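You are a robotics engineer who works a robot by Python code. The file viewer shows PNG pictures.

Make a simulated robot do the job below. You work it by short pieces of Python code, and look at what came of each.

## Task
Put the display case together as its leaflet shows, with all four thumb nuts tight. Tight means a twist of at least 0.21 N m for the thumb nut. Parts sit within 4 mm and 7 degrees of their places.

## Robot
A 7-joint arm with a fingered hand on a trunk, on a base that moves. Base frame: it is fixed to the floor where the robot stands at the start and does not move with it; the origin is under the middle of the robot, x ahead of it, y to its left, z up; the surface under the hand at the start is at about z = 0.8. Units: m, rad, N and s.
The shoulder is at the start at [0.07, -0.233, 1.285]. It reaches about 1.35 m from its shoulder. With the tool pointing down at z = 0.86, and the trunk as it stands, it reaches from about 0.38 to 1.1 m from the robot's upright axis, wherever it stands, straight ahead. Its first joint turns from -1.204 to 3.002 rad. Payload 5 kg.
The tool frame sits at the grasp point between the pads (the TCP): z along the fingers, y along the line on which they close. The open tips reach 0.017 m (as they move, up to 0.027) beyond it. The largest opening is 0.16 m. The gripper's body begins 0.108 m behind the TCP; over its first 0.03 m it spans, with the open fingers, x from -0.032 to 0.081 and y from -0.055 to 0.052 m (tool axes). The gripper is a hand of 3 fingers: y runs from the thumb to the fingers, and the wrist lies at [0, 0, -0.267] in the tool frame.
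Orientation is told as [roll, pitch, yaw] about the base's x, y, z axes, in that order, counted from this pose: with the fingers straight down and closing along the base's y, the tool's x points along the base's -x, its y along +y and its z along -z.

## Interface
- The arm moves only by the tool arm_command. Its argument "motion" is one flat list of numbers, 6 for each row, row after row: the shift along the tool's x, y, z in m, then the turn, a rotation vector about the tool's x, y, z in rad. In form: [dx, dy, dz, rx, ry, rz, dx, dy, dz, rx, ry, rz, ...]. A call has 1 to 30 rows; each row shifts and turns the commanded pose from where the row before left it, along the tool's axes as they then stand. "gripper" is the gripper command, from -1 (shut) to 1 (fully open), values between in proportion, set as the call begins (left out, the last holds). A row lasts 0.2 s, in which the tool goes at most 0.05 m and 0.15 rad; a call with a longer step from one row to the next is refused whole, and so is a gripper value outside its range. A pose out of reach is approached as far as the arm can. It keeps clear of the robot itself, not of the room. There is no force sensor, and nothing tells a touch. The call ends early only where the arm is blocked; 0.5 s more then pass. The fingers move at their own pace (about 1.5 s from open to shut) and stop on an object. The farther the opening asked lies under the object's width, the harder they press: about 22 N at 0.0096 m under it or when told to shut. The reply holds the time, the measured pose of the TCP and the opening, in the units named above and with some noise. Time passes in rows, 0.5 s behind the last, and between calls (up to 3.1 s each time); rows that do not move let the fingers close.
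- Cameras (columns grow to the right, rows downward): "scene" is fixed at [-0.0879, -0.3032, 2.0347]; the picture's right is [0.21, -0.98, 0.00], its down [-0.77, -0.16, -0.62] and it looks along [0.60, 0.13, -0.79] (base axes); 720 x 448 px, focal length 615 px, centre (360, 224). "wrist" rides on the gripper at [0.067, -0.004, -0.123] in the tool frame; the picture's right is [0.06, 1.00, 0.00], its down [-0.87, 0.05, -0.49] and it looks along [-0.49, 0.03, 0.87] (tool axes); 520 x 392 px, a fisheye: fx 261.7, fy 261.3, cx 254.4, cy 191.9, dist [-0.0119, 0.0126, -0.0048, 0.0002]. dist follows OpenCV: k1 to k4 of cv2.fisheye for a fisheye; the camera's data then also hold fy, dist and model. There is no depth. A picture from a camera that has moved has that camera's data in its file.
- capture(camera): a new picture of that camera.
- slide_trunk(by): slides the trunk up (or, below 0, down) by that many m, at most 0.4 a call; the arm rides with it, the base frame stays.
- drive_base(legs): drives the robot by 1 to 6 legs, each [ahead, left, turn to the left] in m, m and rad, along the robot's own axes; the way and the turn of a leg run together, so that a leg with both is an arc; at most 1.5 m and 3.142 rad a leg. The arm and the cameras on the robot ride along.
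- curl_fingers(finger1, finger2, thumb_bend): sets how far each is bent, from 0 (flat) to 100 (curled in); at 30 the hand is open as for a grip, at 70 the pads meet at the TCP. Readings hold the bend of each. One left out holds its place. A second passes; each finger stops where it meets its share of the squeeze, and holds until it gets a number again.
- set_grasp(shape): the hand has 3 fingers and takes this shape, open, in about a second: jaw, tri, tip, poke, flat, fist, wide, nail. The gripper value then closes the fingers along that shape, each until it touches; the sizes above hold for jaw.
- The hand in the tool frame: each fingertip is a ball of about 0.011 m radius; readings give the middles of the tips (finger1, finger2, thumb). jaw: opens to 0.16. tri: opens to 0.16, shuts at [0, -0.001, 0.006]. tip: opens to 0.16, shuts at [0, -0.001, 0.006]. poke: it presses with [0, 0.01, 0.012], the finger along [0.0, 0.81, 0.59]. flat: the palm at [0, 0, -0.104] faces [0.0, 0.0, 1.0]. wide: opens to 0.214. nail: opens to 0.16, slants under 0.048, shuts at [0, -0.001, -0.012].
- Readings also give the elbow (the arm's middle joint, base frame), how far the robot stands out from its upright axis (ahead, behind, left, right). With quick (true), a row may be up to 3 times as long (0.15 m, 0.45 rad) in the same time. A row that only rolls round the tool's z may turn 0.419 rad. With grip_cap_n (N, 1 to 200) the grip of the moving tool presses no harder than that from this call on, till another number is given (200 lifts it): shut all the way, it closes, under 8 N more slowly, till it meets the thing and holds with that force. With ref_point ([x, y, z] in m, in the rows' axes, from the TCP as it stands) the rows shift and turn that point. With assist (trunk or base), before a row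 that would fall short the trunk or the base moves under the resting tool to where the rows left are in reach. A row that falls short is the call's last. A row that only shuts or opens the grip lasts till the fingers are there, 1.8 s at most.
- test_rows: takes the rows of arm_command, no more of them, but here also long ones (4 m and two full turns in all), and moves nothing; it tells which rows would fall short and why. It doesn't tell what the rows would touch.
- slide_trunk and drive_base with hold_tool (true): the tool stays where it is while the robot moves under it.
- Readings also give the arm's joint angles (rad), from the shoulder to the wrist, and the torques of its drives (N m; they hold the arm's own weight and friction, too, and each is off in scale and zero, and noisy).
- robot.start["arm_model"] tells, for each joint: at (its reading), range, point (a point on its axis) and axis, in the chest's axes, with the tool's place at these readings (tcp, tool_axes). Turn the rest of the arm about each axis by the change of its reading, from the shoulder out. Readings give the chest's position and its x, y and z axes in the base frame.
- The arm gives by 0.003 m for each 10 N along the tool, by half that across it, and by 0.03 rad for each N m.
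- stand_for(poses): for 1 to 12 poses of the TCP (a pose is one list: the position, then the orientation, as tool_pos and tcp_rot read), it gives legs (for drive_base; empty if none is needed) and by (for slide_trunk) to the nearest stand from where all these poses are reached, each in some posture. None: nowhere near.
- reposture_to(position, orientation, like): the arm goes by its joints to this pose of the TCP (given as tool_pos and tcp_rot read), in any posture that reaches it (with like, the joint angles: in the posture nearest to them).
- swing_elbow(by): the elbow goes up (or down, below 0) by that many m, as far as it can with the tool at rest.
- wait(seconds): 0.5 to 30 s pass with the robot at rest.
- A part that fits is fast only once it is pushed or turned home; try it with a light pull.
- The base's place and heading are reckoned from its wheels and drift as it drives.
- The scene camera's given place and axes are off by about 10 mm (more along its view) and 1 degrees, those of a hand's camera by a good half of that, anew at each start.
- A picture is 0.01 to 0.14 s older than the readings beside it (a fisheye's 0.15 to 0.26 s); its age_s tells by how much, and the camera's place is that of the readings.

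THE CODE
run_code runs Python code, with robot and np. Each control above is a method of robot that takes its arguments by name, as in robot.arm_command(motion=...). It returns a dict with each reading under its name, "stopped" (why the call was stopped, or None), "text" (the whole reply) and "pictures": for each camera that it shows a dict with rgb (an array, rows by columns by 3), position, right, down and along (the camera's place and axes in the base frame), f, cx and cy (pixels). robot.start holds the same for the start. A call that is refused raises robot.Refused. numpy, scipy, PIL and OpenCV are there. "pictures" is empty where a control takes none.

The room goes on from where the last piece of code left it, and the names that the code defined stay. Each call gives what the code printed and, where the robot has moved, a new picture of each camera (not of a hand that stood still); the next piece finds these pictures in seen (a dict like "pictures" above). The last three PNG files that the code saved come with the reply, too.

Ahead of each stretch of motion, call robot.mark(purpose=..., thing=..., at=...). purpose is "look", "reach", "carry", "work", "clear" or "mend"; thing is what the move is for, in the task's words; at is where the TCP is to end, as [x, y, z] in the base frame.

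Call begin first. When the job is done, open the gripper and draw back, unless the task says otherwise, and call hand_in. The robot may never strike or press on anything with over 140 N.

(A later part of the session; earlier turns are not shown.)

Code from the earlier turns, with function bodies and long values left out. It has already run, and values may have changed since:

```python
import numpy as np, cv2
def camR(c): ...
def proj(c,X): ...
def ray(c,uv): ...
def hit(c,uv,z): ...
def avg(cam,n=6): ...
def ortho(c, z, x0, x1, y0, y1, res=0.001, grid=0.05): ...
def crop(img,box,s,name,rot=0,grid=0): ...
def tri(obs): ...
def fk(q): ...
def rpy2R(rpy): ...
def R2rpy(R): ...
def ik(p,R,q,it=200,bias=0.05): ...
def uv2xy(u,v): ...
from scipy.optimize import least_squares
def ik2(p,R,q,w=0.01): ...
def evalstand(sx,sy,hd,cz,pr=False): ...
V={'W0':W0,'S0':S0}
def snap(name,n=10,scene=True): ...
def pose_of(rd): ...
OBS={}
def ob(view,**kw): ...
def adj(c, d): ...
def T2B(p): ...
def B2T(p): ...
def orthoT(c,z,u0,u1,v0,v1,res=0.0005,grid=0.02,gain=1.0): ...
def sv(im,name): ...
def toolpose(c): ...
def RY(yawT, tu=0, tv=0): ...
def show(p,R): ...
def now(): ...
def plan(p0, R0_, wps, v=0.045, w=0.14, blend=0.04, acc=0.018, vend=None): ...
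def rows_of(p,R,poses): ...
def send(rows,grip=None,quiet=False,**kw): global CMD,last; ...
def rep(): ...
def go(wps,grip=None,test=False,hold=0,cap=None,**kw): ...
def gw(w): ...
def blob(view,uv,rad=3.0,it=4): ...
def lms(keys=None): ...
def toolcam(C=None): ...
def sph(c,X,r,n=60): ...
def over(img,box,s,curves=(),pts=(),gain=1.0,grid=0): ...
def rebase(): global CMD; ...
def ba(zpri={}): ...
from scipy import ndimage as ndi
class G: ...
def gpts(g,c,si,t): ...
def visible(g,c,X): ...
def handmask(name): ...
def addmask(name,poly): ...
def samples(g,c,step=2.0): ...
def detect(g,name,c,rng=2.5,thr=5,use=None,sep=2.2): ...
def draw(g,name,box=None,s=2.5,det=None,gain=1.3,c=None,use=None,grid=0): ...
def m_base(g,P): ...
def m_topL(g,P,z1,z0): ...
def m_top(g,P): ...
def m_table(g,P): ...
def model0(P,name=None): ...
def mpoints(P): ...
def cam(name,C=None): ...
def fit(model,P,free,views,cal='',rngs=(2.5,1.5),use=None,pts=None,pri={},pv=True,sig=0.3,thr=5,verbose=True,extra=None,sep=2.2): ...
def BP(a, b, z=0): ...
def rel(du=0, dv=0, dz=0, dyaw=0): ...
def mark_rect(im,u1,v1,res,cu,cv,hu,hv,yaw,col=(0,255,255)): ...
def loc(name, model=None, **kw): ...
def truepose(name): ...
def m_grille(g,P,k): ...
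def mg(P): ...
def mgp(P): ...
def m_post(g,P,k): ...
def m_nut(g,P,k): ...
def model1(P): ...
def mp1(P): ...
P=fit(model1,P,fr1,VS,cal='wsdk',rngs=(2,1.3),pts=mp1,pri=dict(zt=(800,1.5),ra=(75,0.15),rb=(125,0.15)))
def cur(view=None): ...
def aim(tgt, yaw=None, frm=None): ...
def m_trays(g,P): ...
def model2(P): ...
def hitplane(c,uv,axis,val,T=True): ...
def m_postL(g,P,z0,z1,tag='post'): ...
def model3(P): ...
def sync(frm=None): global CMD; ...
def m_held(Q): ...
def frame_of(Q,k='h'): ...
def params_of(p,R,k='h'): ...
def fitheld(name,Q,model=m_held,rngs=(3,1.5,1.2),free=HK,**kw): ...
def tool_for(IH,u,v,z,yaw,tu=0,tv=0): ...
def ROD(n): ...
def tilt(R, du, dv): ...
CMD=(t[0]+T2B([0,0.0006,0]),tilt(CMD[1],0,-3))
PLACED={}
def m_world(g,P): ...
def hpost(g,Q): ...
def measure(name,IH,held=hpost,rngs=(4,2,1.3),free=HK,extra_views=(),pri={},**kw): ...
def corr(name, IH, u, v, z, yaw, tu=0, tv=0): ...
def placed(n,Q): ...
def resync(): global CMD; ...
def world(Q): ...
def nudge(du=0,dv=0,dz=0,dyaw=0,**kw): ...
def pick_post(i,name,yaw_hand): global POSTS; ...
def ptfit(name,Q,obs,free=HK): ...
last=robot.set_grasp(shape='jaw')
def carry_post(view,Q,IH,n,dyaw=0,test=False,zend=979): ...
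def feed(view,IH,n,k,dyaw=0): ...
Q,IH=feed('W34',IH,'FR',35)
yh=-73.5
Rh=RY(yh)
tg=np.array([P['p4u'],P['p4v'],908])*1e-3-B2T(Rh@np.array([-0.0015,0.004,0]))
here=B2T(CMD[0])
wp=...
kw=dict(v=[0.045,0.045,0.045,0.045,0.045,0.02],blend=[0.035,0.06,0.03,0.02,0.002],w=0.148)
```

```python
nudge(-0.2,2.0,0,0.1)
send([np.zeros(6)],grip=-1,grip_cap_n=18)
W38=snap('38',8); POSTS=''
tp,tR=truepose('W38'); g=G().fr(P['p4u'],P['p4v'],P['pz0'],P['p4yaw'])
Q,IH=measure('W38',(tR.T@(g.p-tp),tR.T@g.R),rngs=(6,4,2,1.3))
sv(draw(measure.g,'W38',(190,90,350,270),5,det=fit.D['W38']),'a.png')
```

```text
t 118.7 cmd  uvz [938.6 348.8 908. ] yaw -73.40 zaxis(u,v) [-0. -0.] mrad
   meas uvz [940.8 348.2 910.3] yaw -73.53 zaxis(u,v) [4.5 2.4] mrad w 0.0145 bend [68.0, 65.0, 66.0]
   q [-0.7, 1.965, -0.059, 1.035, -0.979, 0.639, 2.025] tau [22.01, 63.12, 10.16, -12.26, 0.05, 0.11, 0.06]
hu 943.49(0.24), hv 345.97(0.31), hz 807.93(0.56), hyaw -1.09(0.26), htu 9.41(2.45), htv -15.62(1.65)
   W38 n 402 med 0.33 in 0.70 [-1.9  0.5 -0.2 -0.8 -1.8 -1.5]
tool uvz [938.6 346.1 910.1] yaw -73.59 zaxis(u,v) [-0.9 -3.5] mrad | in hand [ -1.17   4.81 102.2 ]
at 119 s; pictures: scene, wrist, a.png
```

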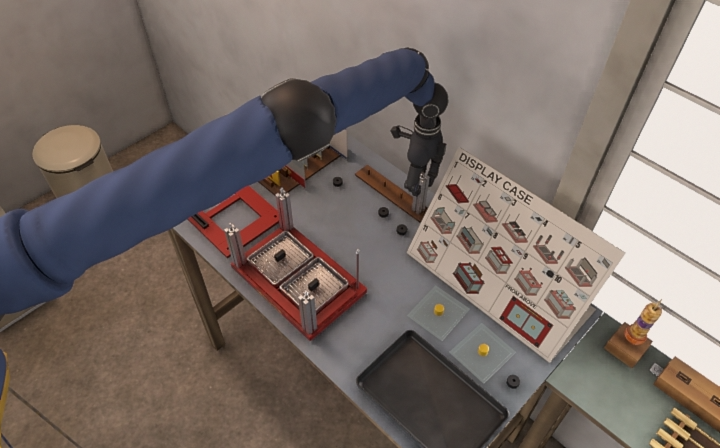

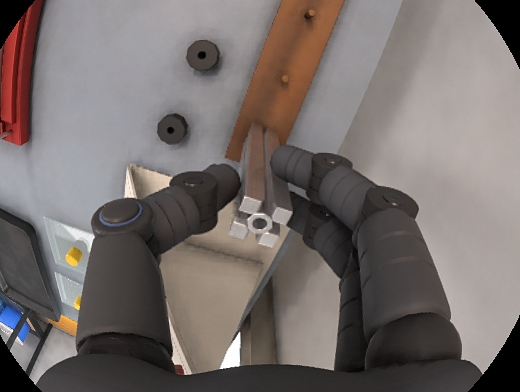

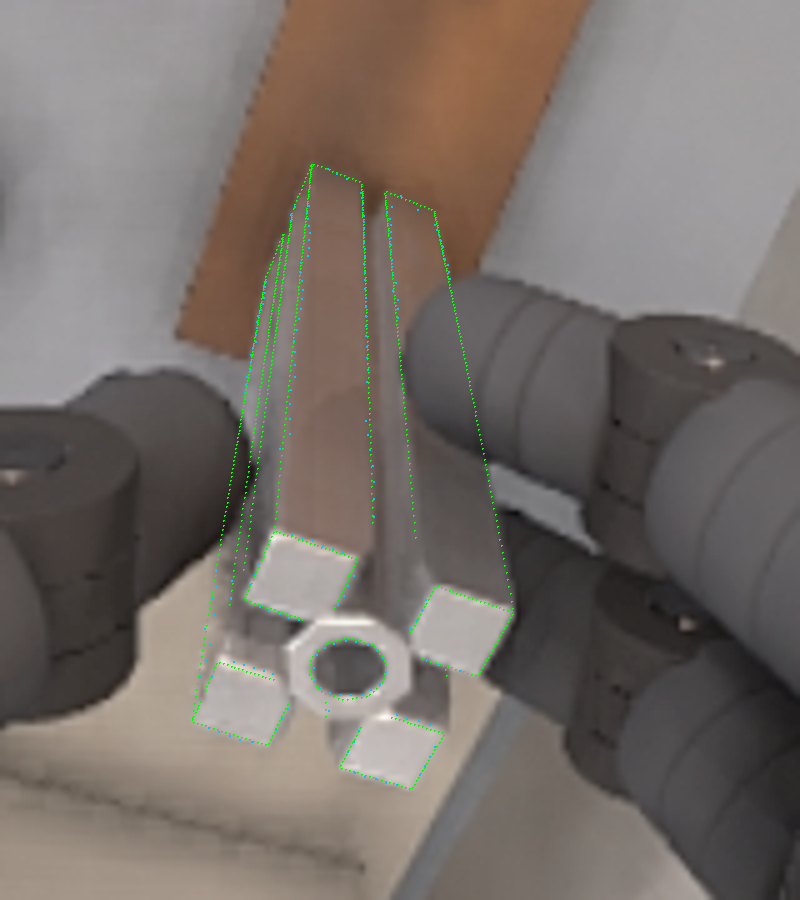

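```python
carry_post('W38',Q,IH,'BR',dyaw=90)
W39=snap('39',10); Q,IH=measure('W39',IH,rngs=(6,4,2,1.3)); print(ROD('BR'))
sv(draw(measure.g,'W39',(130,20,400,270),4.5,det=fit.D['W39']),'a.png')
```

```text
t 123.9 cmd  uvz [ 653.   275.6 1079.1] yaw 18.59 zaxis(u,v) [  9.9 -15.3] mrad
   meas uvz [ 653.3  275.8 1081.7] yaw 18.32 zaxis(u,v) [  6.6 -13.6] mrad w 0.0107 bend [73.0, 65.0, 67.0]
   q [0.271, 2.375, -0.918, 1.915, -0.824, 0.539, 0.688] tau [2.85, 63.0, 12.77, -11.44, -0.14, -0.17, 0.13]
hu 655.09(0.62), hv 275.46(0.26), hz 955.08(2.83), hyaw 86.24(0.47), htu -21.46(5.83), htv 2.37(12.36)
   W39 n 1066 med 0.14 in 0.88 [-1.6 -1.8 -0.6  1.6  2.3  0.2]
tool uvz [ 653.1  273.6 1081.5] yaw 18.28 zaxis(u,v) [  4.3 -13.9] mrad | in hand [ -2.47   2.98 126.4 ]
[654.01319559 276.22422015]
at 124 s; pictures: scene, wrist, a.png
```

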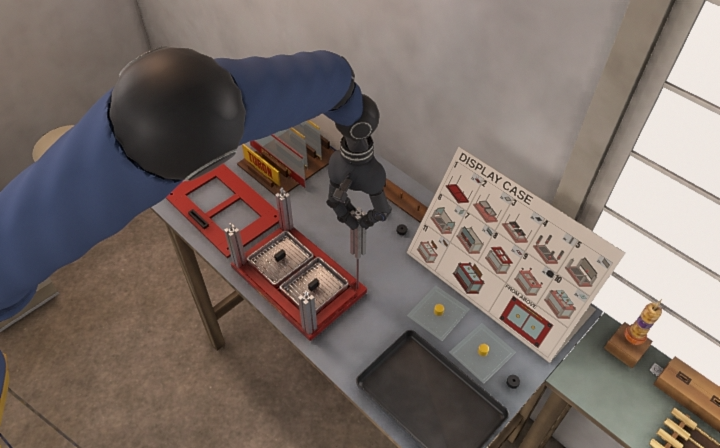

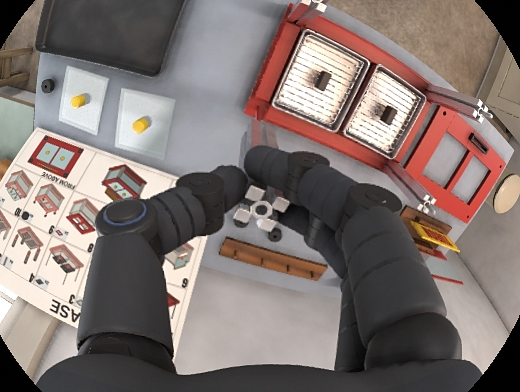

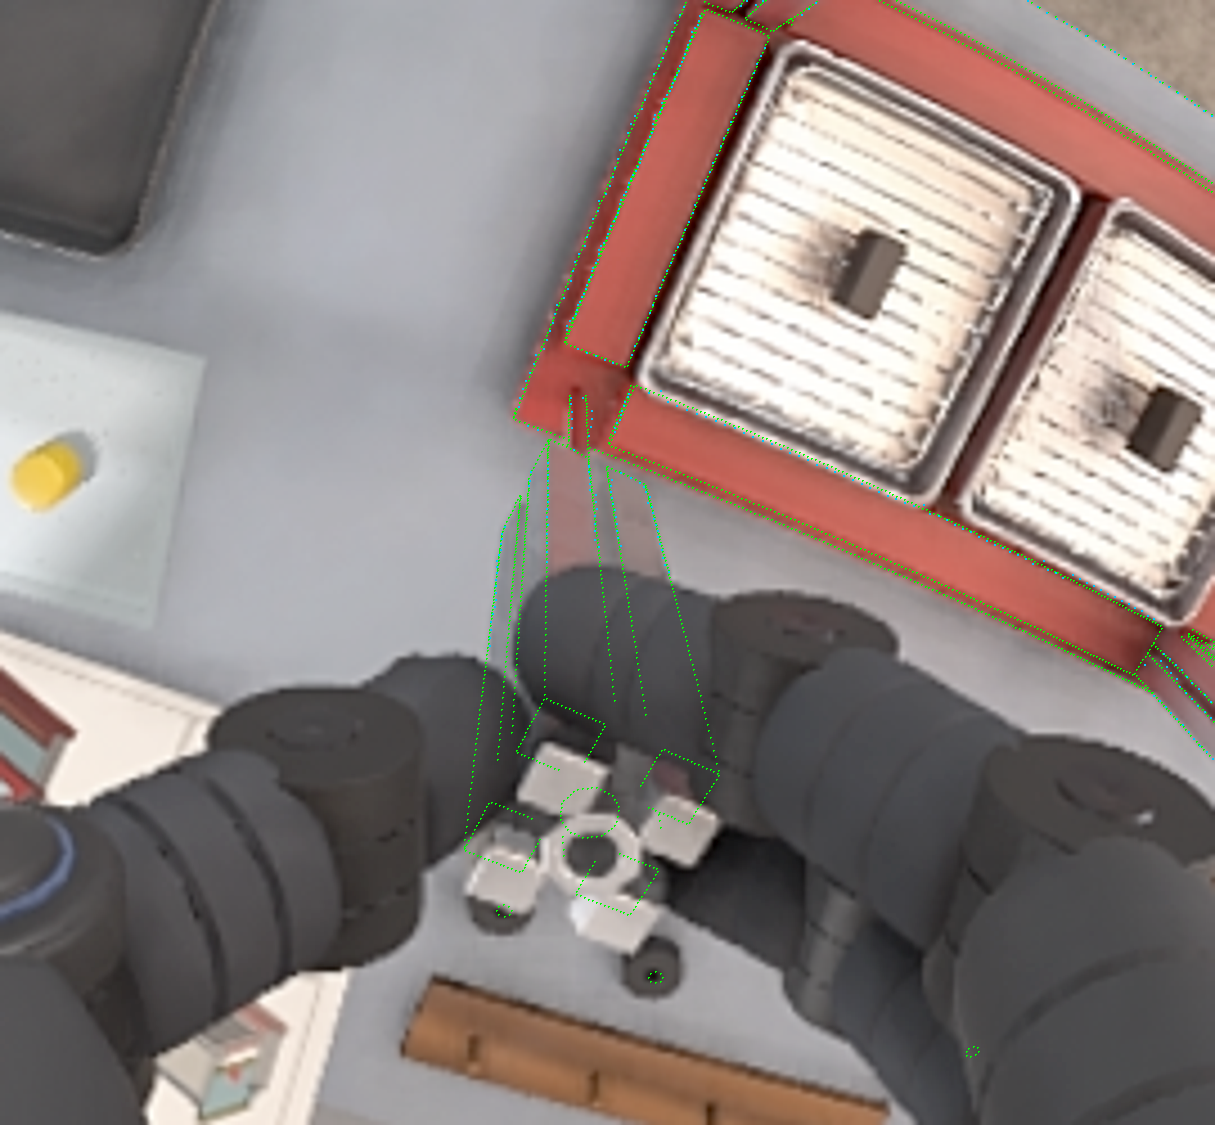

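```python
print(last['fingertips'])
sv(over(W39['rgb'],(220,100,300,240),9,gain=1.5,grid=10),'a.png')
sv(over(V['S39']['rgb'],(335,195,385,300),12,gain=1.3,grid=10),'b.png')
```

```text
[[0.0154, 0.0019, 0.0025], [-0.0144, 0.0205, 0.0064], [0.0004, -0.0163, 0.004]]
at 124 s; pictures: a.png, b.png
```

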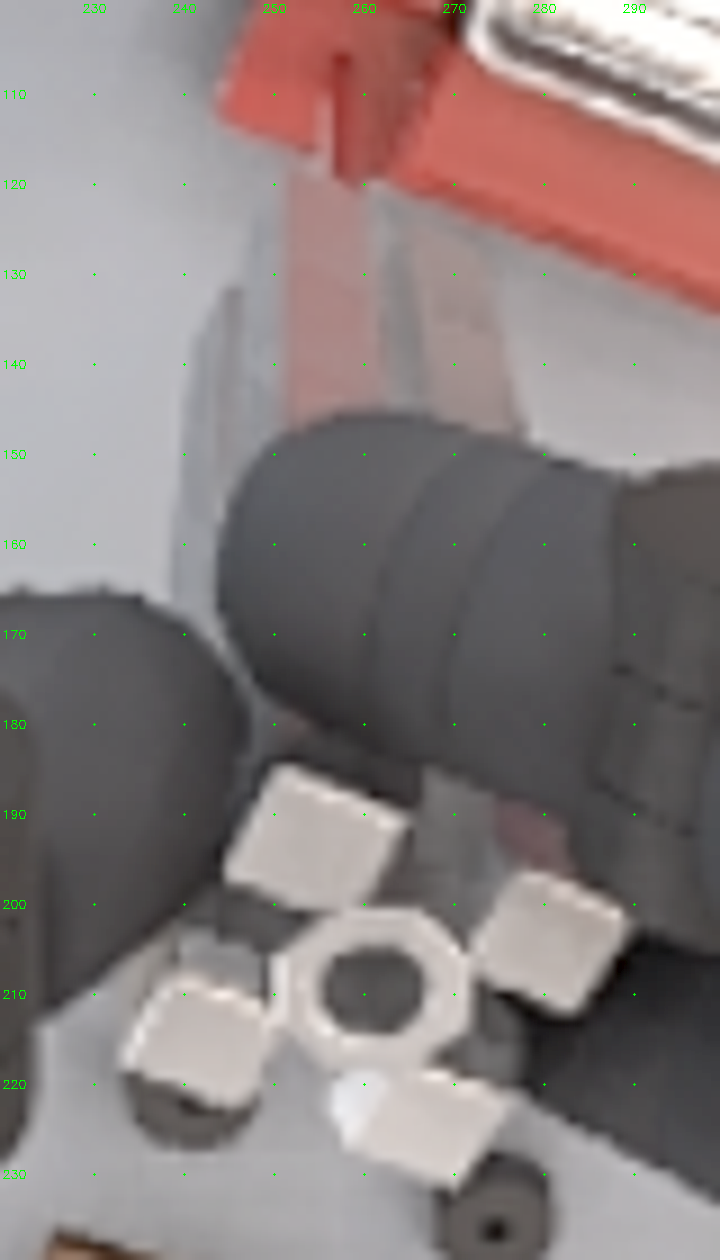

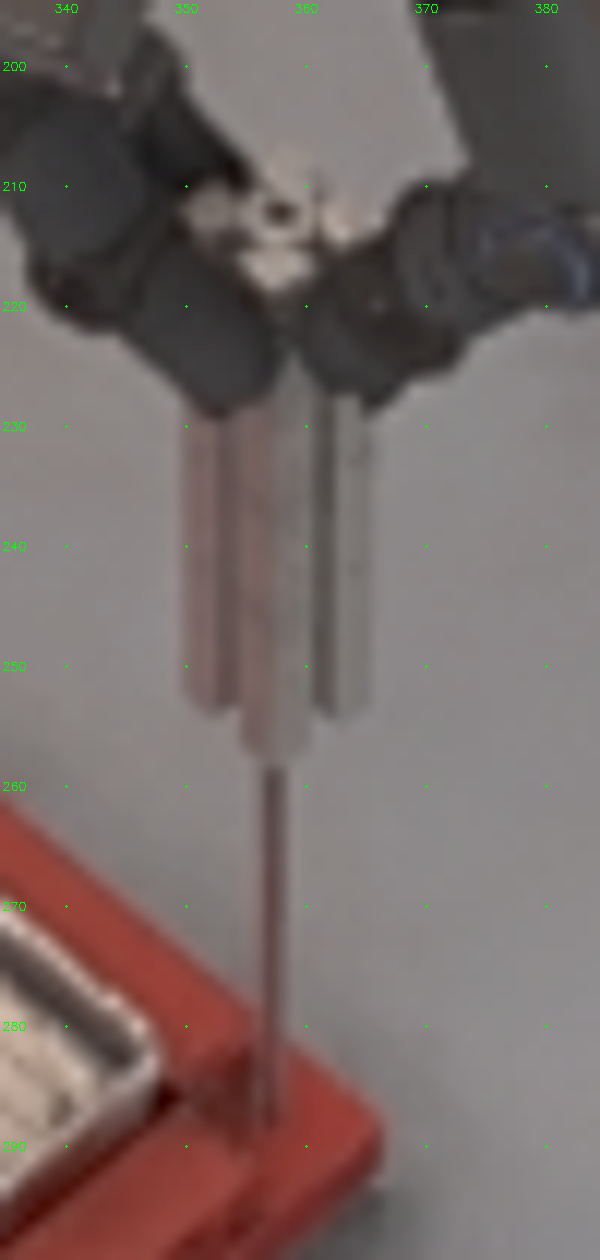

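```python
Q,IH=ptfit('W39',dict(Q,hyaw=-4,hz=965),[((-12,-12,130),(250.6,184.0)),((-12,12,130),(289.8,201.7)),((12,12,130),(269.8,232.0)),((12,-12,130),(232.8,217.3)),((0,0,130),(261,209.6)),((-12,-12,0),(252,118.3))])
m=V['S39']['rgb'].max(2)<85; V['S39']['mask']=ndi.binary_dilation(ndi.binary_opening(m&(np.ptp(V['S39']['rgb'].astype(int),axis=2)<16),iterations=2),iterations=2)
Q,IH=measure('W39',IH,rngs=(2,1.3),extra_views=['S39'],thr=3)
sv(np.hstack([draw(measure.g,'W39',(220,100,300,240),7),draw(measure.g,'S39',(335,199,385,297),10)]),'a.png')
```

```text
{'hu': np.float64(655.1), 'hv': np.float64(276.3), 'hz': np.float64(959.8), 'hyaw': np.float64(-4.1), 'htu': np.float64(-25.9), 'htv': np.float64(25.6)} 0.5
hu 653.76(0.28), hv 275.05(0.18), hz 961.21(0.87), hyaw -3.34(0.41), htu -36.09(3.50), htv 30.67(4.94)
   W39 n 1070 med 0.14 in 0.88 [-1.5 -1.8 -0.7  1.6  2.2  0.2]
   S39 n 711 med 0.15 in 0.89 
tool uvz [ 653.1  273.6 1081.5] yaw 18.27 zaxis(u,v) [  4.4 -13.9] mrad | in hand [ -1.13   2.88 120.28]
at 124 s; pictures: a.png
```

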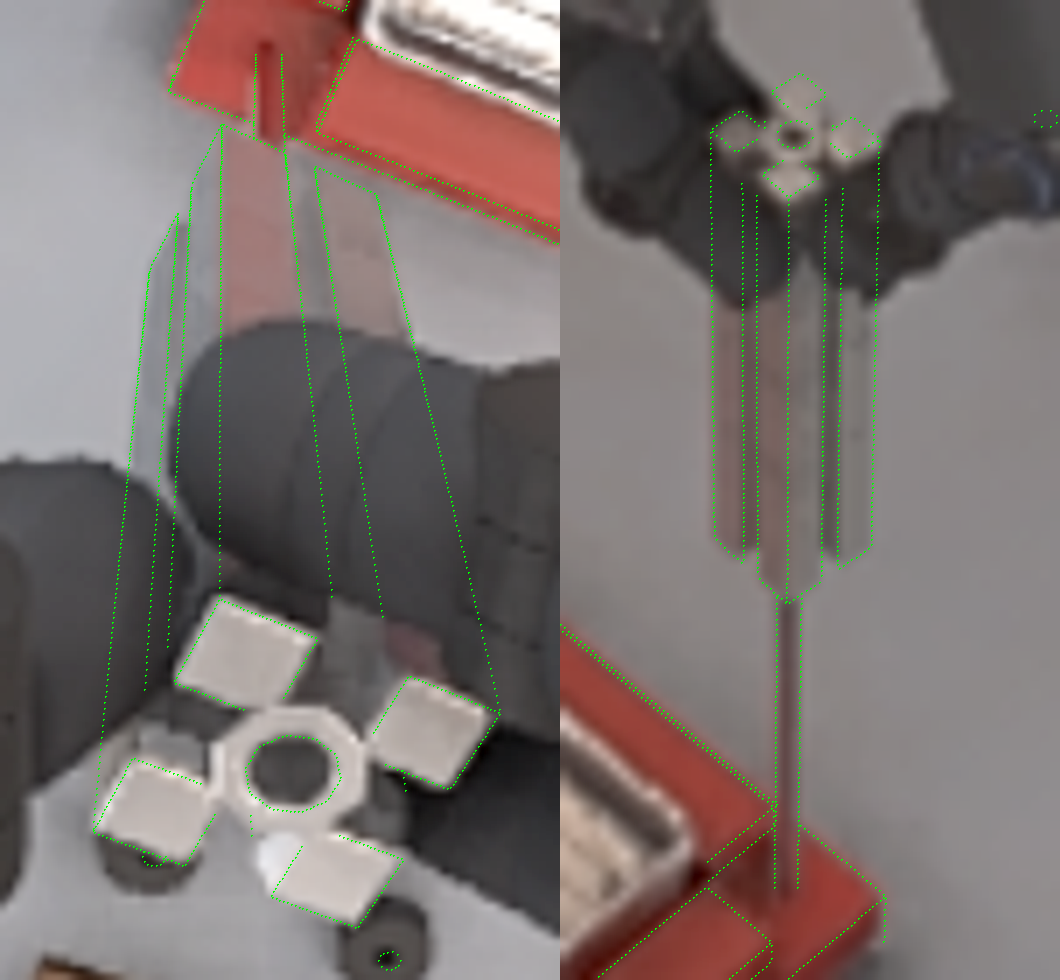

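```python
robot.mark(purpose='carry',thing='fourth post',at=list(T2B((0.652,0.273,0.941))))
y=P['byaw']
go([corr('W39',IH,*ROD('BR'),950,-1),corr('W39',IH,*ROD('BR'),830,y),corr('W39',IH,*ROD('BR'),823,y)],v=[0.01,0.025,0.008],blend=0.002,hold=1)
W40=snap('40',8); Q,IH2=measure('W40',IH,rngs=(5,3,2,1.3),thr=3)
sv(draw(measure.g,'W40',(160,60,360,260),5),'a.png')
```

```text
t 125.9 cmd  uvz [650.  272.2 940.7] yaw 22.79 zaxis(u,v) [38.9 23.7] mrad
   meas uvz [649.7 271.8 943.3] yaw 22.56 zaxis(u,v) [41.1 23.6] mrad w 0.0104 bend [73.0, 65.0, 67.0]
   q [0.307, 2.211, -1.07, 1.941, -0.693, 0.318, 0.635] tau [2.62, 66.41, 12.05, -7.72, 0.28, 0.04, 0.02]
hu 654.36(0.66), hv 275.64(0.39), hz 821.05(3.61), hyaw 0.84(0.47), htu 2.64(7.10), htv -5.33(12.02)
   W40 n 811 med 0.14 in 0.95 [-0.1 -0.  -0.3  2.1  3.8  0.7]
tool uvz [650.1 269.5 942.9] yaw 22.55 zaxis(u,v) [40.  24.7] mrad | in hand [ -0.58   3.13 121.99]
at 126 s; pictures: scene, wrist, a.png
```

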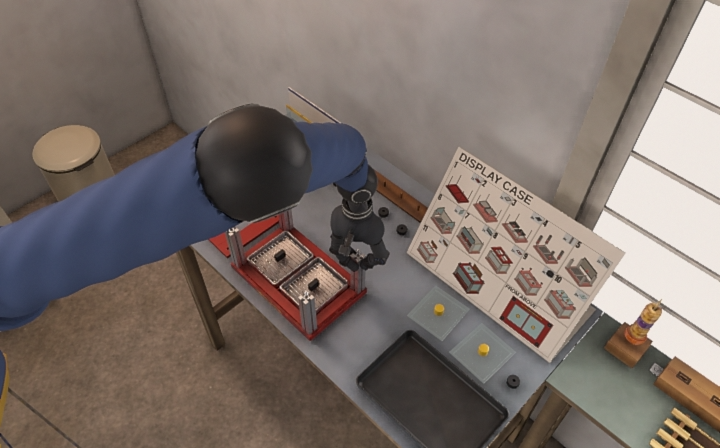

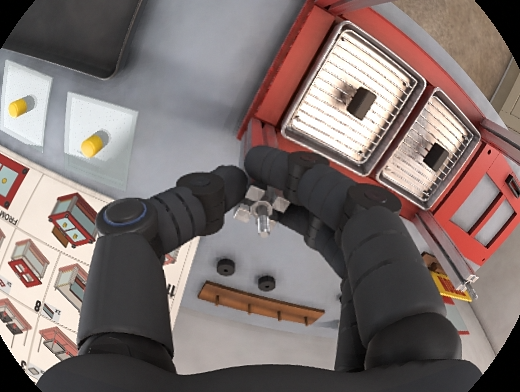

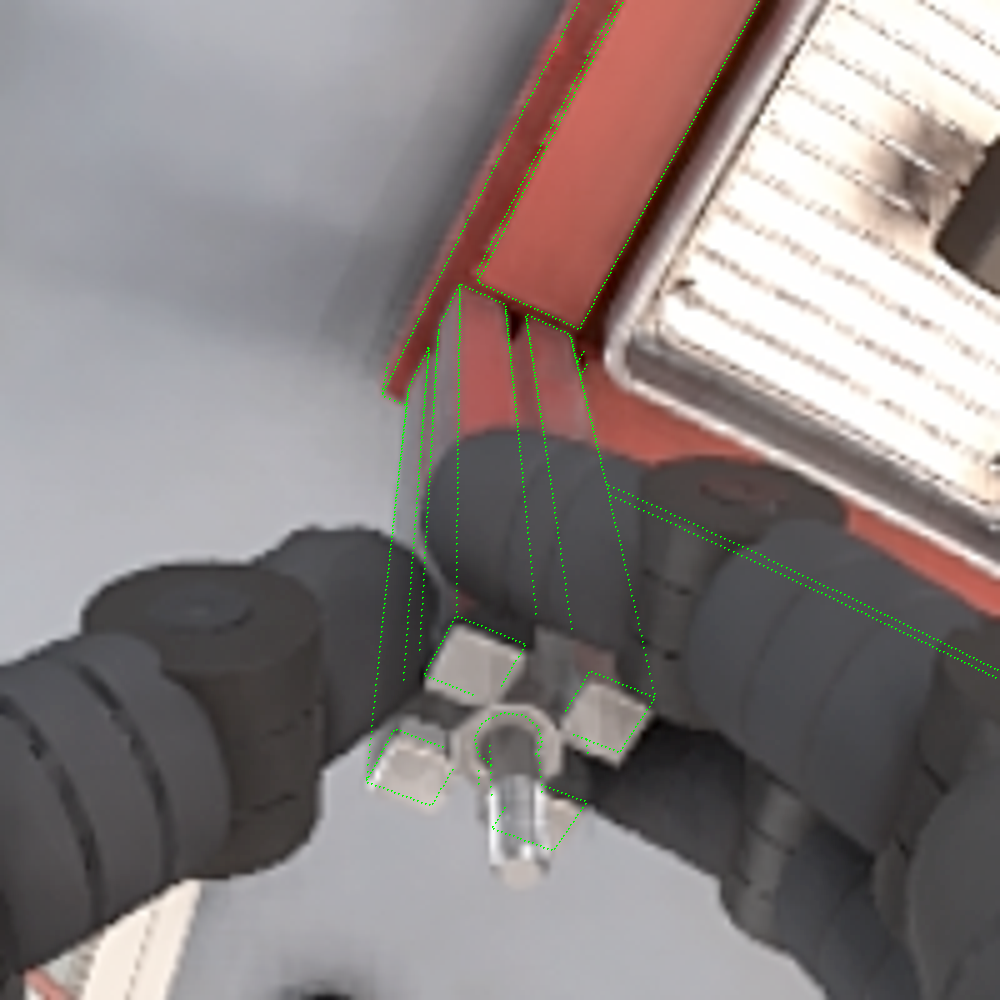

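```python
nudge(0,0,-2.5,0)
robot.mark(purpose='clear',thing='fourth post',at=list(T2B((0.65,0.27,1.03))))
send([np.zeros(6)],grip=gw(0.05))
placed('BR',dict(hu=654.0,hv=276.2,hyaw=0.9))
W41=snap('41',10)
fq=['q'+n+k for n in PLACED for k in('u','v','yaw')]
P=fit(world,P,fq,['W41','W39','W33','W34','W30','W26'],rngs=(2,1.3),use=lambda t,v:True) if False else P
Q=fit(world,P,fq,['W41'],rngs=(2.5,1.3))
Q2=fit(world,P,fq[:9],['W39'],rngs=(2,1.3)); print({n:ROD(n).round(1) for n in PLACED})
sv(draw(world(Q),'W41'),'a.png')
```

```text
t 127.6 cmd  uvz [650.  272.2 938.2] yaw 22.79 zaxis(u,v) [38.9 23.7] mrad
   meas uvz [650.8 271.2 938.9] yaw 22.56 zaxis(u,v) [41.1 23.6] mrad w 0.049 bend [57.0, 57.0, 58.0]
   q [0.307, 2.208, -1.072, 1.939, -0.691, 0.314, 0.634] tau [3.42, 66.89, 11.77, -7.81, 0.22, 0.01, 0.11]
qBLu 649.33(0.25), qBLv 527.00(0.45), qBLyaw 0.98(0.99), qFLu 499.02(1.23), qFLv 526.95(4.37), qFLyaw 0.47(1.31), qFRu 503.67(0.37), qFRv 274.03(0.46), qFRyaw 0.98(1.80), qBRu 654.41(0.22), qBRv 275.96(0.13), qBRyaw 3.18(0.23)
   W41 n 911 med 0.11 in 0.94 [-0.2  0.   0.6  0.8  0.1  0.4]
qBLu 649.86(0.25), qBLv 526.45(0.34), qBLyaw 0.85(1.20), qFLu 499.96(0.23), qFLv 525.11(0.32), qFLyaw 0.81(1.08), qFRu 503.36(0.34), qFRv 274.73(0.33), qFRyaw 0.81(1.63)
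   W39 n 986 med 0.13 in 0.89 [-1.1 -1.4 -0.8  1.9  1.7 -0.3]
{'BL': array([650.1, 526.1]), 'FL': array([500.2, 523.8]), 'FR': array([504.1, 273.9]), 'BR': array([654. , 276.2])}
at 128 s; pictures: scene, wrist, a.png
```

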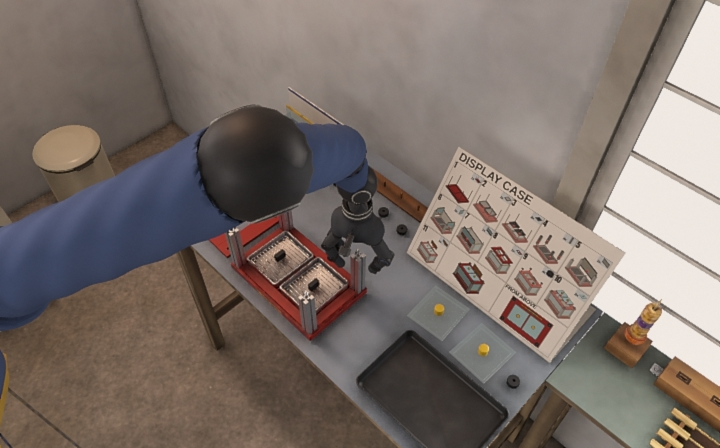

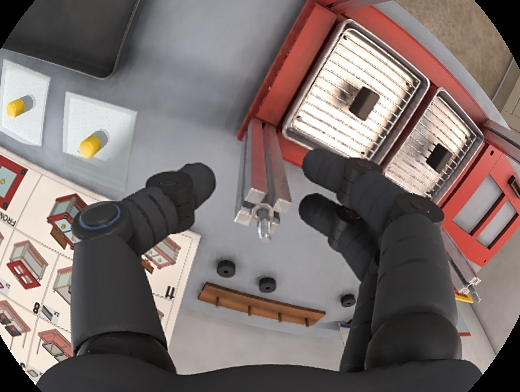

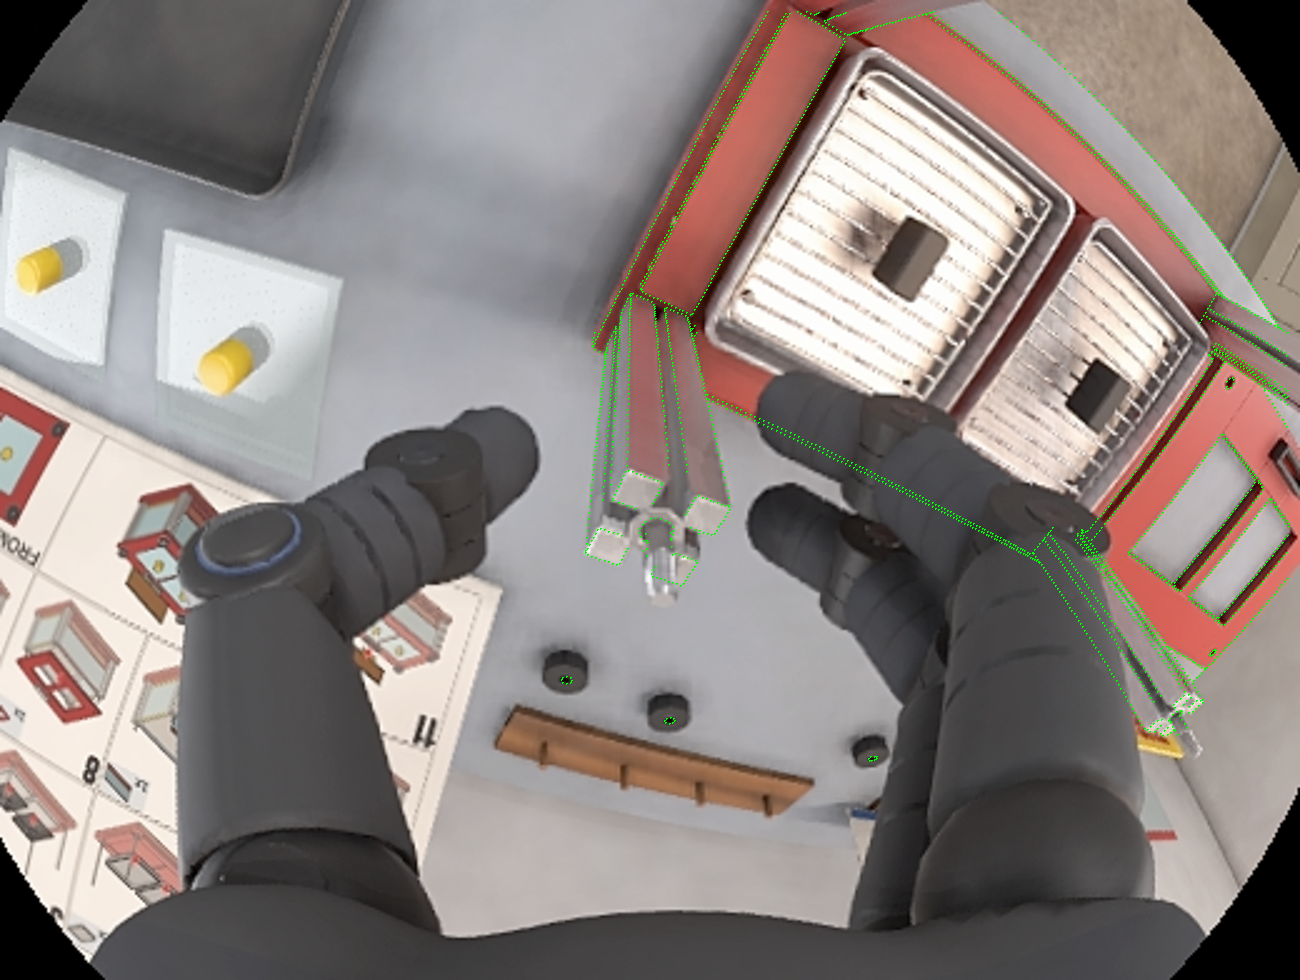

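```python
P.update({k:Q[k] for k in('qBRu','qBRv','qBRyaw')})
for k in ('sgR','sgL','fpR','fpL','bpR','rkR','rkL'):
    X,e=tri([(cam(v),uv) for v,uv in OBS[k].items()]); print(k,(B2T(X)*1e3).round(1),e)
sv(over(V['W20']['rgb'],(45,135,225,305),7,grid=10),'a.png')
sv(over(V['W17']['rgb'],(220,190,400,370),7,grid=10),'b.png')
sv(over(V['W26']['rgb'],(0,130,150,280),8,grid=10),'c.png')
```

```text
sgR [728.8 647.5 880.6] [array([-0.2,  0.5]), array([-0.3,  0.1]), array([-0.5,  0.3]), array([-0.1,  0.5])]
sgL [726.  796.7 880.6] [array([0.2, 0.1]), array([ 0.2, -0. ]), array([-0. ,  0.3])]
fpR [780.5 607.  926.8] [array([-0.1,  0.2]), array([-0.2,  0.2]), array([-0.1, -0. ])]
fpL [777.1 838.5 927.5] [array([0. , 0.5]), array([-0.1,  0.7]), array([0.1, 0.1])]
bpR [937.4 609.7 928.9] [array([-0. ,  0.5]), array([-0.1,  0.6]), array([-0.2,  0.3])]
rkR [709.5 632.6 805.8] [array([-0.2,  0.3]), array([-0.4,  0.4]), array([0. , 0.1]), array([ 0.1, -0.1])]
rkL [705.7 809.6 807.4] [array([-0.1, -0.1]), array([-0.2,  0.3]), array([ 0.2, -0.3])]
at 128 s; pictures: a.png, b.png, c.png
```

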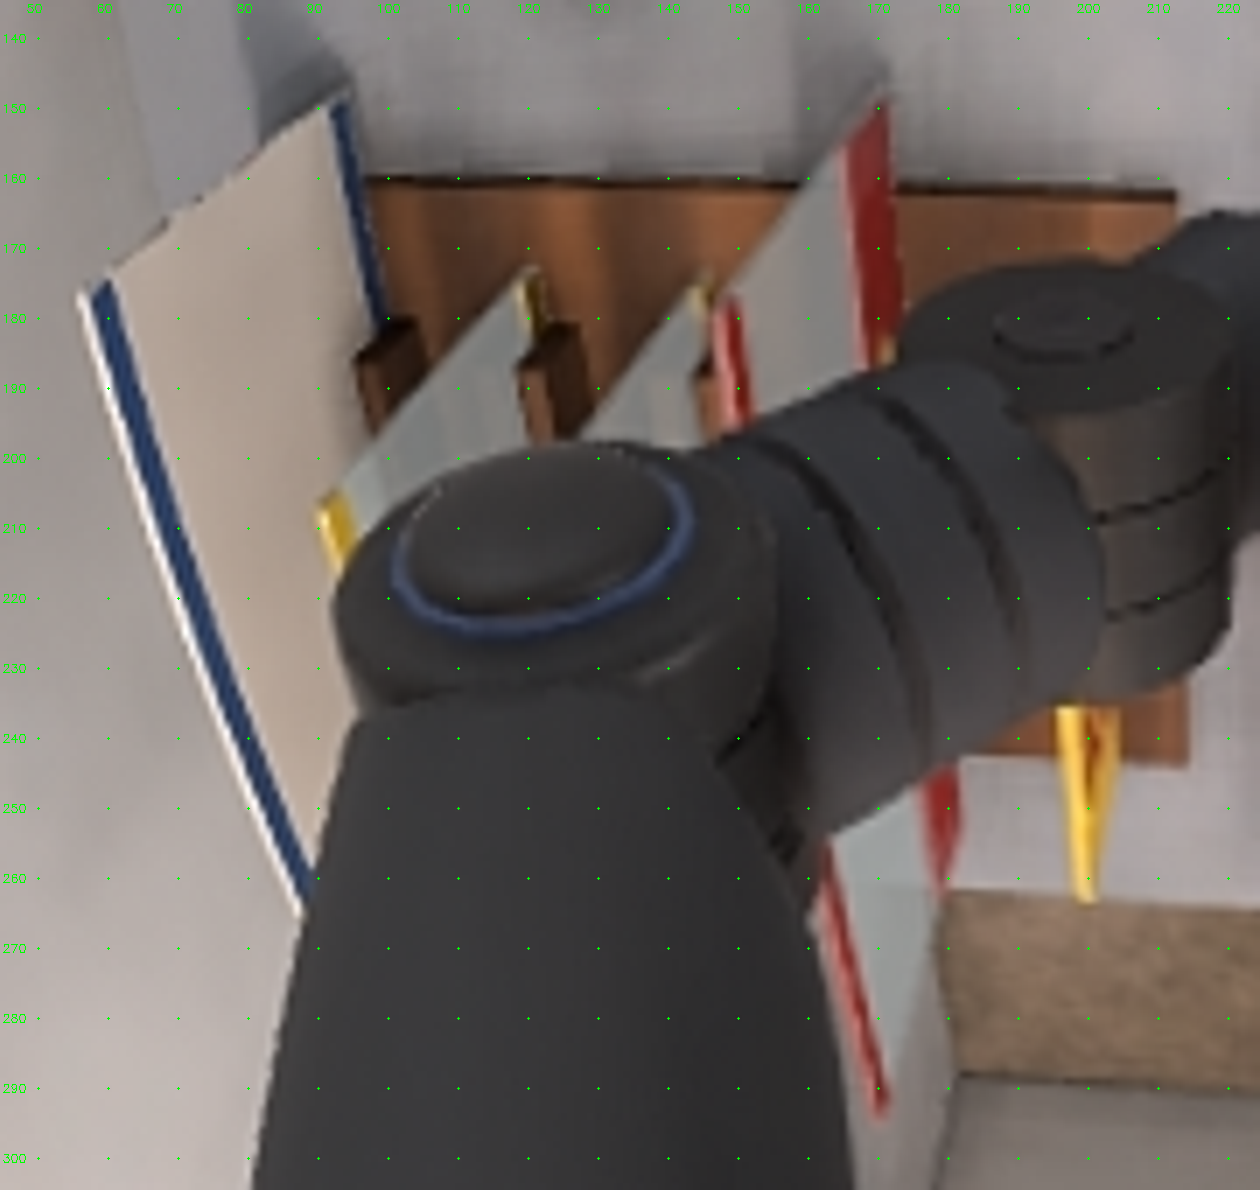

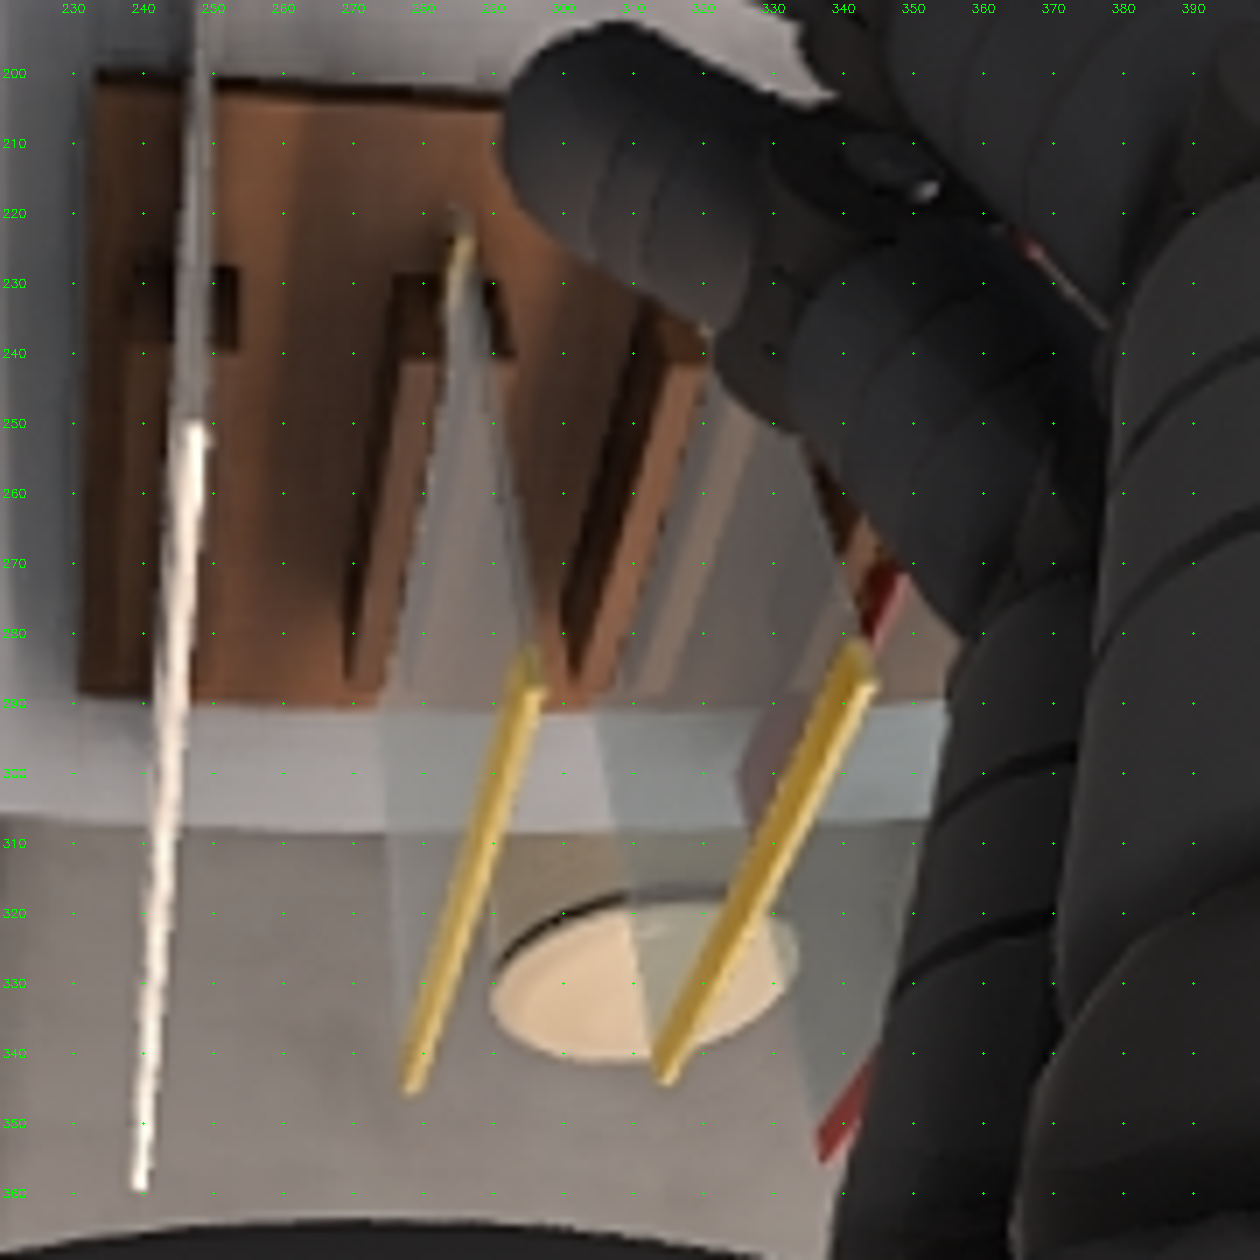

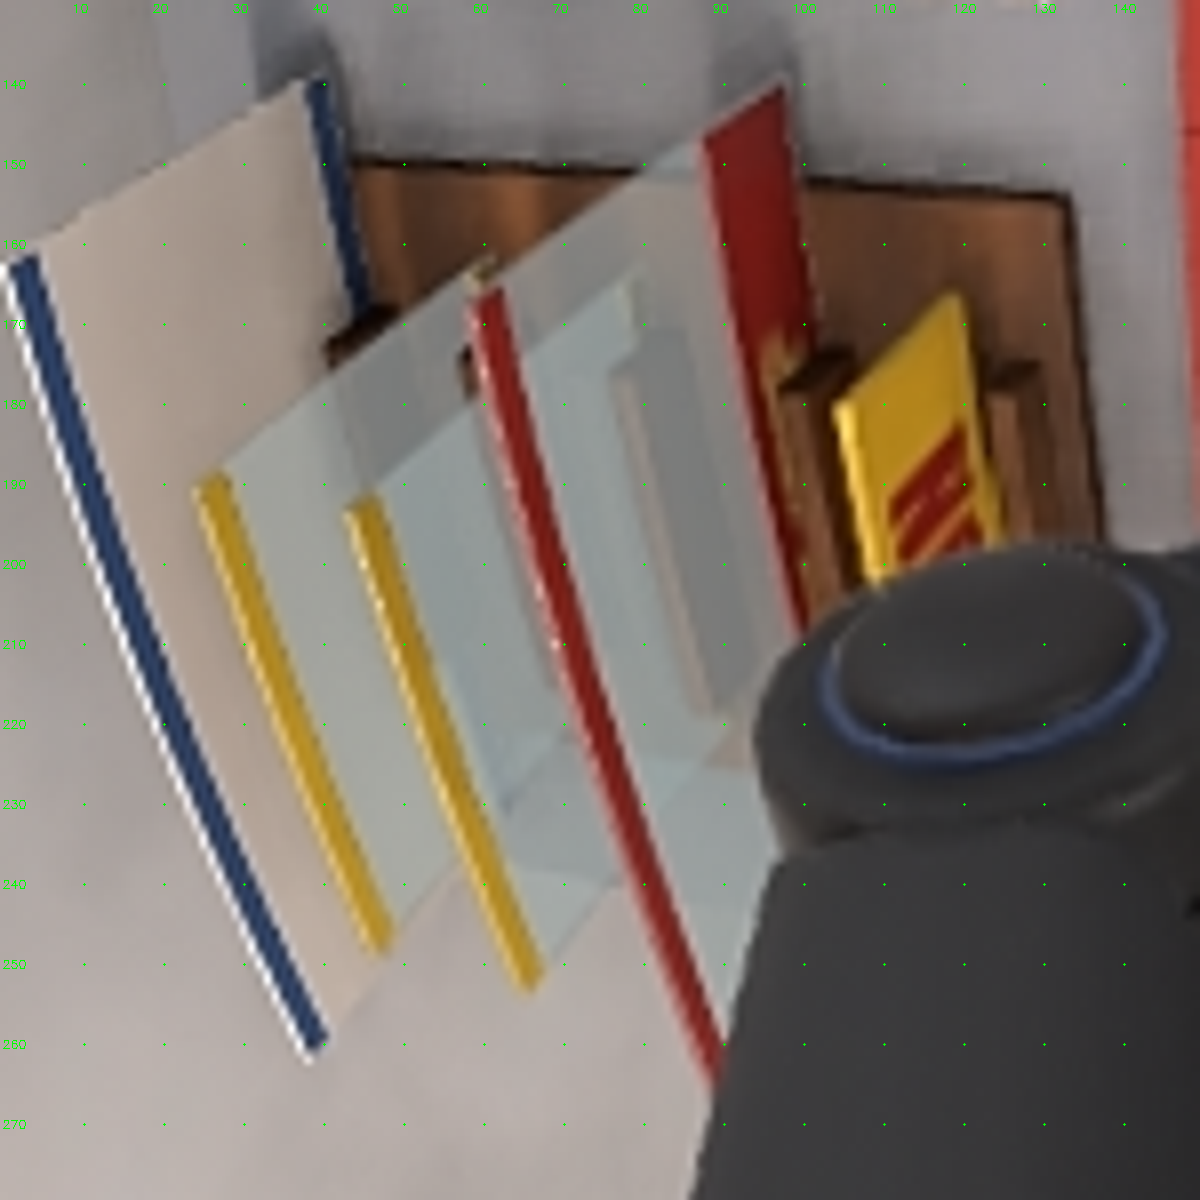

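```python
ob('W17',bpR=(247.8,249.7),bpL=(239.4,359.4),s1R=(296.2,287.6),s1L=(278.8,345.8),s2R=(343.6,287),s2L=(315,344.5))
ob('W20',bpR=(56.0,176.6),bpRb=(94.6,146.8),s1R=(90.2,207),fpR=(146.8,179),fpL=(170.3,294),fpRb=(171,147.6),sgL=(200,263.4))
ob('W26',bpR=(0.3,162.7),bpL=(38.2,262.0),bpRb=(41,137.8),s1R=(24.2,190.6),s1L=(46.8,248.8),s2R=(43.2,193.4),s2L=(65.2,253.3),fpR=(58.8,166.4),fpRb=(97.4,139),sgR=(104.4,179.8))
ob('S0',bpL=(287.8,86.7),bpRb=(347,160.3),s1R=(319,127),s1L=(286,103.2),s2R=(304.3,135.7),s2L=(271.2,112.2),fpRb=(304.6,187.4))
ob('W2',s1R=(147.6,268.3),s1L=(165.5,324.6),s2R=(187,273.2),s2L=(197,328.8))
for k in ('bpR','bpL','bpRb','s1R','s1L','s2R','s2L','fpR','fpL','fpRb','sgR','sgL'):
    c0=[(cam(v),uv) for v,uv in OBS[k].items()]; X=tri(c0)[0]
    X=least_squares(lambda X:np.concatenate([proj(c,X)-uv for c,uv in c0]),X,x_scale=1e-3).x
    print(k,(B2T(X)*1e3).round(1),np.abs([proj(c,X)-uv for c,uv in c0]).max().round(1))
```

```text
bpR [936.4 608.7 928.7] 1.0
bpL [932.6 843.1 928.9] 0.2
bpRb [938.1 609.6 802.7] 0.4
s1R [883.7 658.1 927.8] 0.5
s1L [881.  791.  928.2] 0.6
s2R [832.1 657.3 928.4] 0.8
s2L [829.3 789.5 928.5] 0.4
fpR [780.6 606.6 926.9] 0.5
fpL [776.8 838.3 927.2] 0.7
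fpRb [778.7 605.  812.1] 0.5
sgR [728.7 647.3 880.2] 0.7
sgL [725.6 796.5 880.8] 0.5
at 128 s; pictures: none, as the robot has not moved
```

```python
resync(); here=B2T(CMD[0])
tg=np.array([0.9345,0.7259,0.9225])
wp=[((here[0],here[1],1.03),18),((tg[0],tg[1],1.0),-89.07),((tg[0],tg[1],0.96),-89.07)]
kw=dict(blend=[0.035,0.03])
go(wp,test=True,**kw); go(wp+[(tg,-89.07)],test=True,blend=[0.035,0.03,0.002])
go(wp+[(tg,-89.07),((tg[0],tg[1],1.07),-89.07)],test=True,blend=[0.035,0.03,0.002,0.0])
pc=np.array(last['chest position']);Rc=np.array(last['chest axes']).T
for n,(u,v,z) in dict(back=(0.9345,0.726,0.9225),backh=(0.9345,0.726,1.08),front=(0.779,0.7225,0.921),plB=(0.652,0.401,1.07),plF=(0.502,0.399,1.07),plF2=(0.502,0.399,0.944)).items():
    q,e=ik2(Rc.T@(T2B((u,v,z))-pc),Rc.T@RY(-89),[-0.8,2.2,0,1.2,-0.8,0.7,2.7]); print(n,q.round(2),round(e,4))
```

```text
19 every row is in reach
fingertips at the last pose, as now bent (base frame): [[1.22, 0.082, 0.955], [1.204, 0.057, 0.954], [1.15, 0.109, 0.956]]
19 every row is in reach
fingertips at the last pose, as now bent (base frame): [[1.22, 0.082, 0.919], [1.204, 0.057, 0.918], [1.15, 0.109, 0.919]]
23 every row is in reach
fingertips at the last pose, as now bent (base frame): [[1.219, 0.083, 1.065], [1.203, 0.058, 1.064], [1.15, 0.11, 1.066]]
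back [-1.15  2.39  0.23  0.9  -0.8   0.84  2.78] 0.0006
backh [-1.    2.44  0.2   0.83 -1.07  0.96  2.57] 0.0003
front [-0.92  2.17  0.43  1.44 -1.03  0.42  2.87] 0.0002
plB [ 0.27  2.18 -0.62  1.93 -1.09  0.44  2.68] 0.0001
plF [ 0.54  2.25 -0.74  2.28 -1.12  0.37  2.87] 0.0002
plF2 [ 0.52  2.1  -0.93  2.28 -1.02  0.13  2.87] 0.0002
at 128 s; pictures: scene, wrist
```

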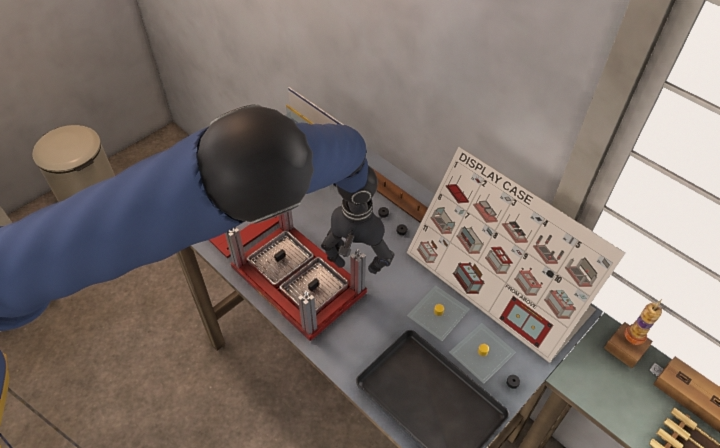

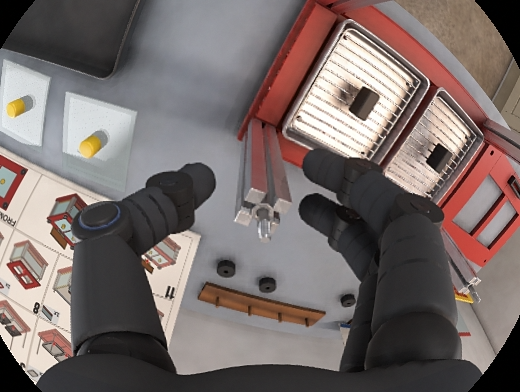

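```python
robot.mark(purpose='reach',thing='back panel',at=list(T2B(tg)))
# the fingers narrow only once they are above the post
poses=plan(*CMD,[(T2B(a[0]),RY(a[1])) for a in [((here[0],here[1],1.03),18),((tg[0],tg[1],1.0),-89.07),((tg[0],tg[1],0.956),-89.07)]],blend=[0.035,0.03])
print([round(p[2],3) for p,_ in poses[:6]])
send(rows_of(*CMD,poses)+[np.zeros(6)]*2,grip=gw(0.040))
W42=snap('42',10); print(show(*now()))
```

```text
[np.float64(0.951), np.float64(0.98), np.float64(1.02), np.float64(1.028), np.float64(1.026), np.float64(1.024)]
t 132.0 cmd  uvz [934.5 725.9 956. ] yaw -89.07 zaxis(u,v) [-0. -0.] mrad
   meas uvz [936.5 727.2 956.2] yaw -89.34 zaxis(u,v) [-2. -0.] mrad w 0.0391 bend [60.0, 60.0, 61.0]
   q [-1.126, 2.34, 0.403, 0.885, -1.054, 0.744, 2.599] tau [41.69, 25.69, 8.99, -13.53, 0.13, 0.01, 0.04]
uvz [936.2 725.2 956. ] yaw -89.29 zaxis(u,v) [-1.1  0.4] mrad
at 132 s; pictures: scene, wrist
```

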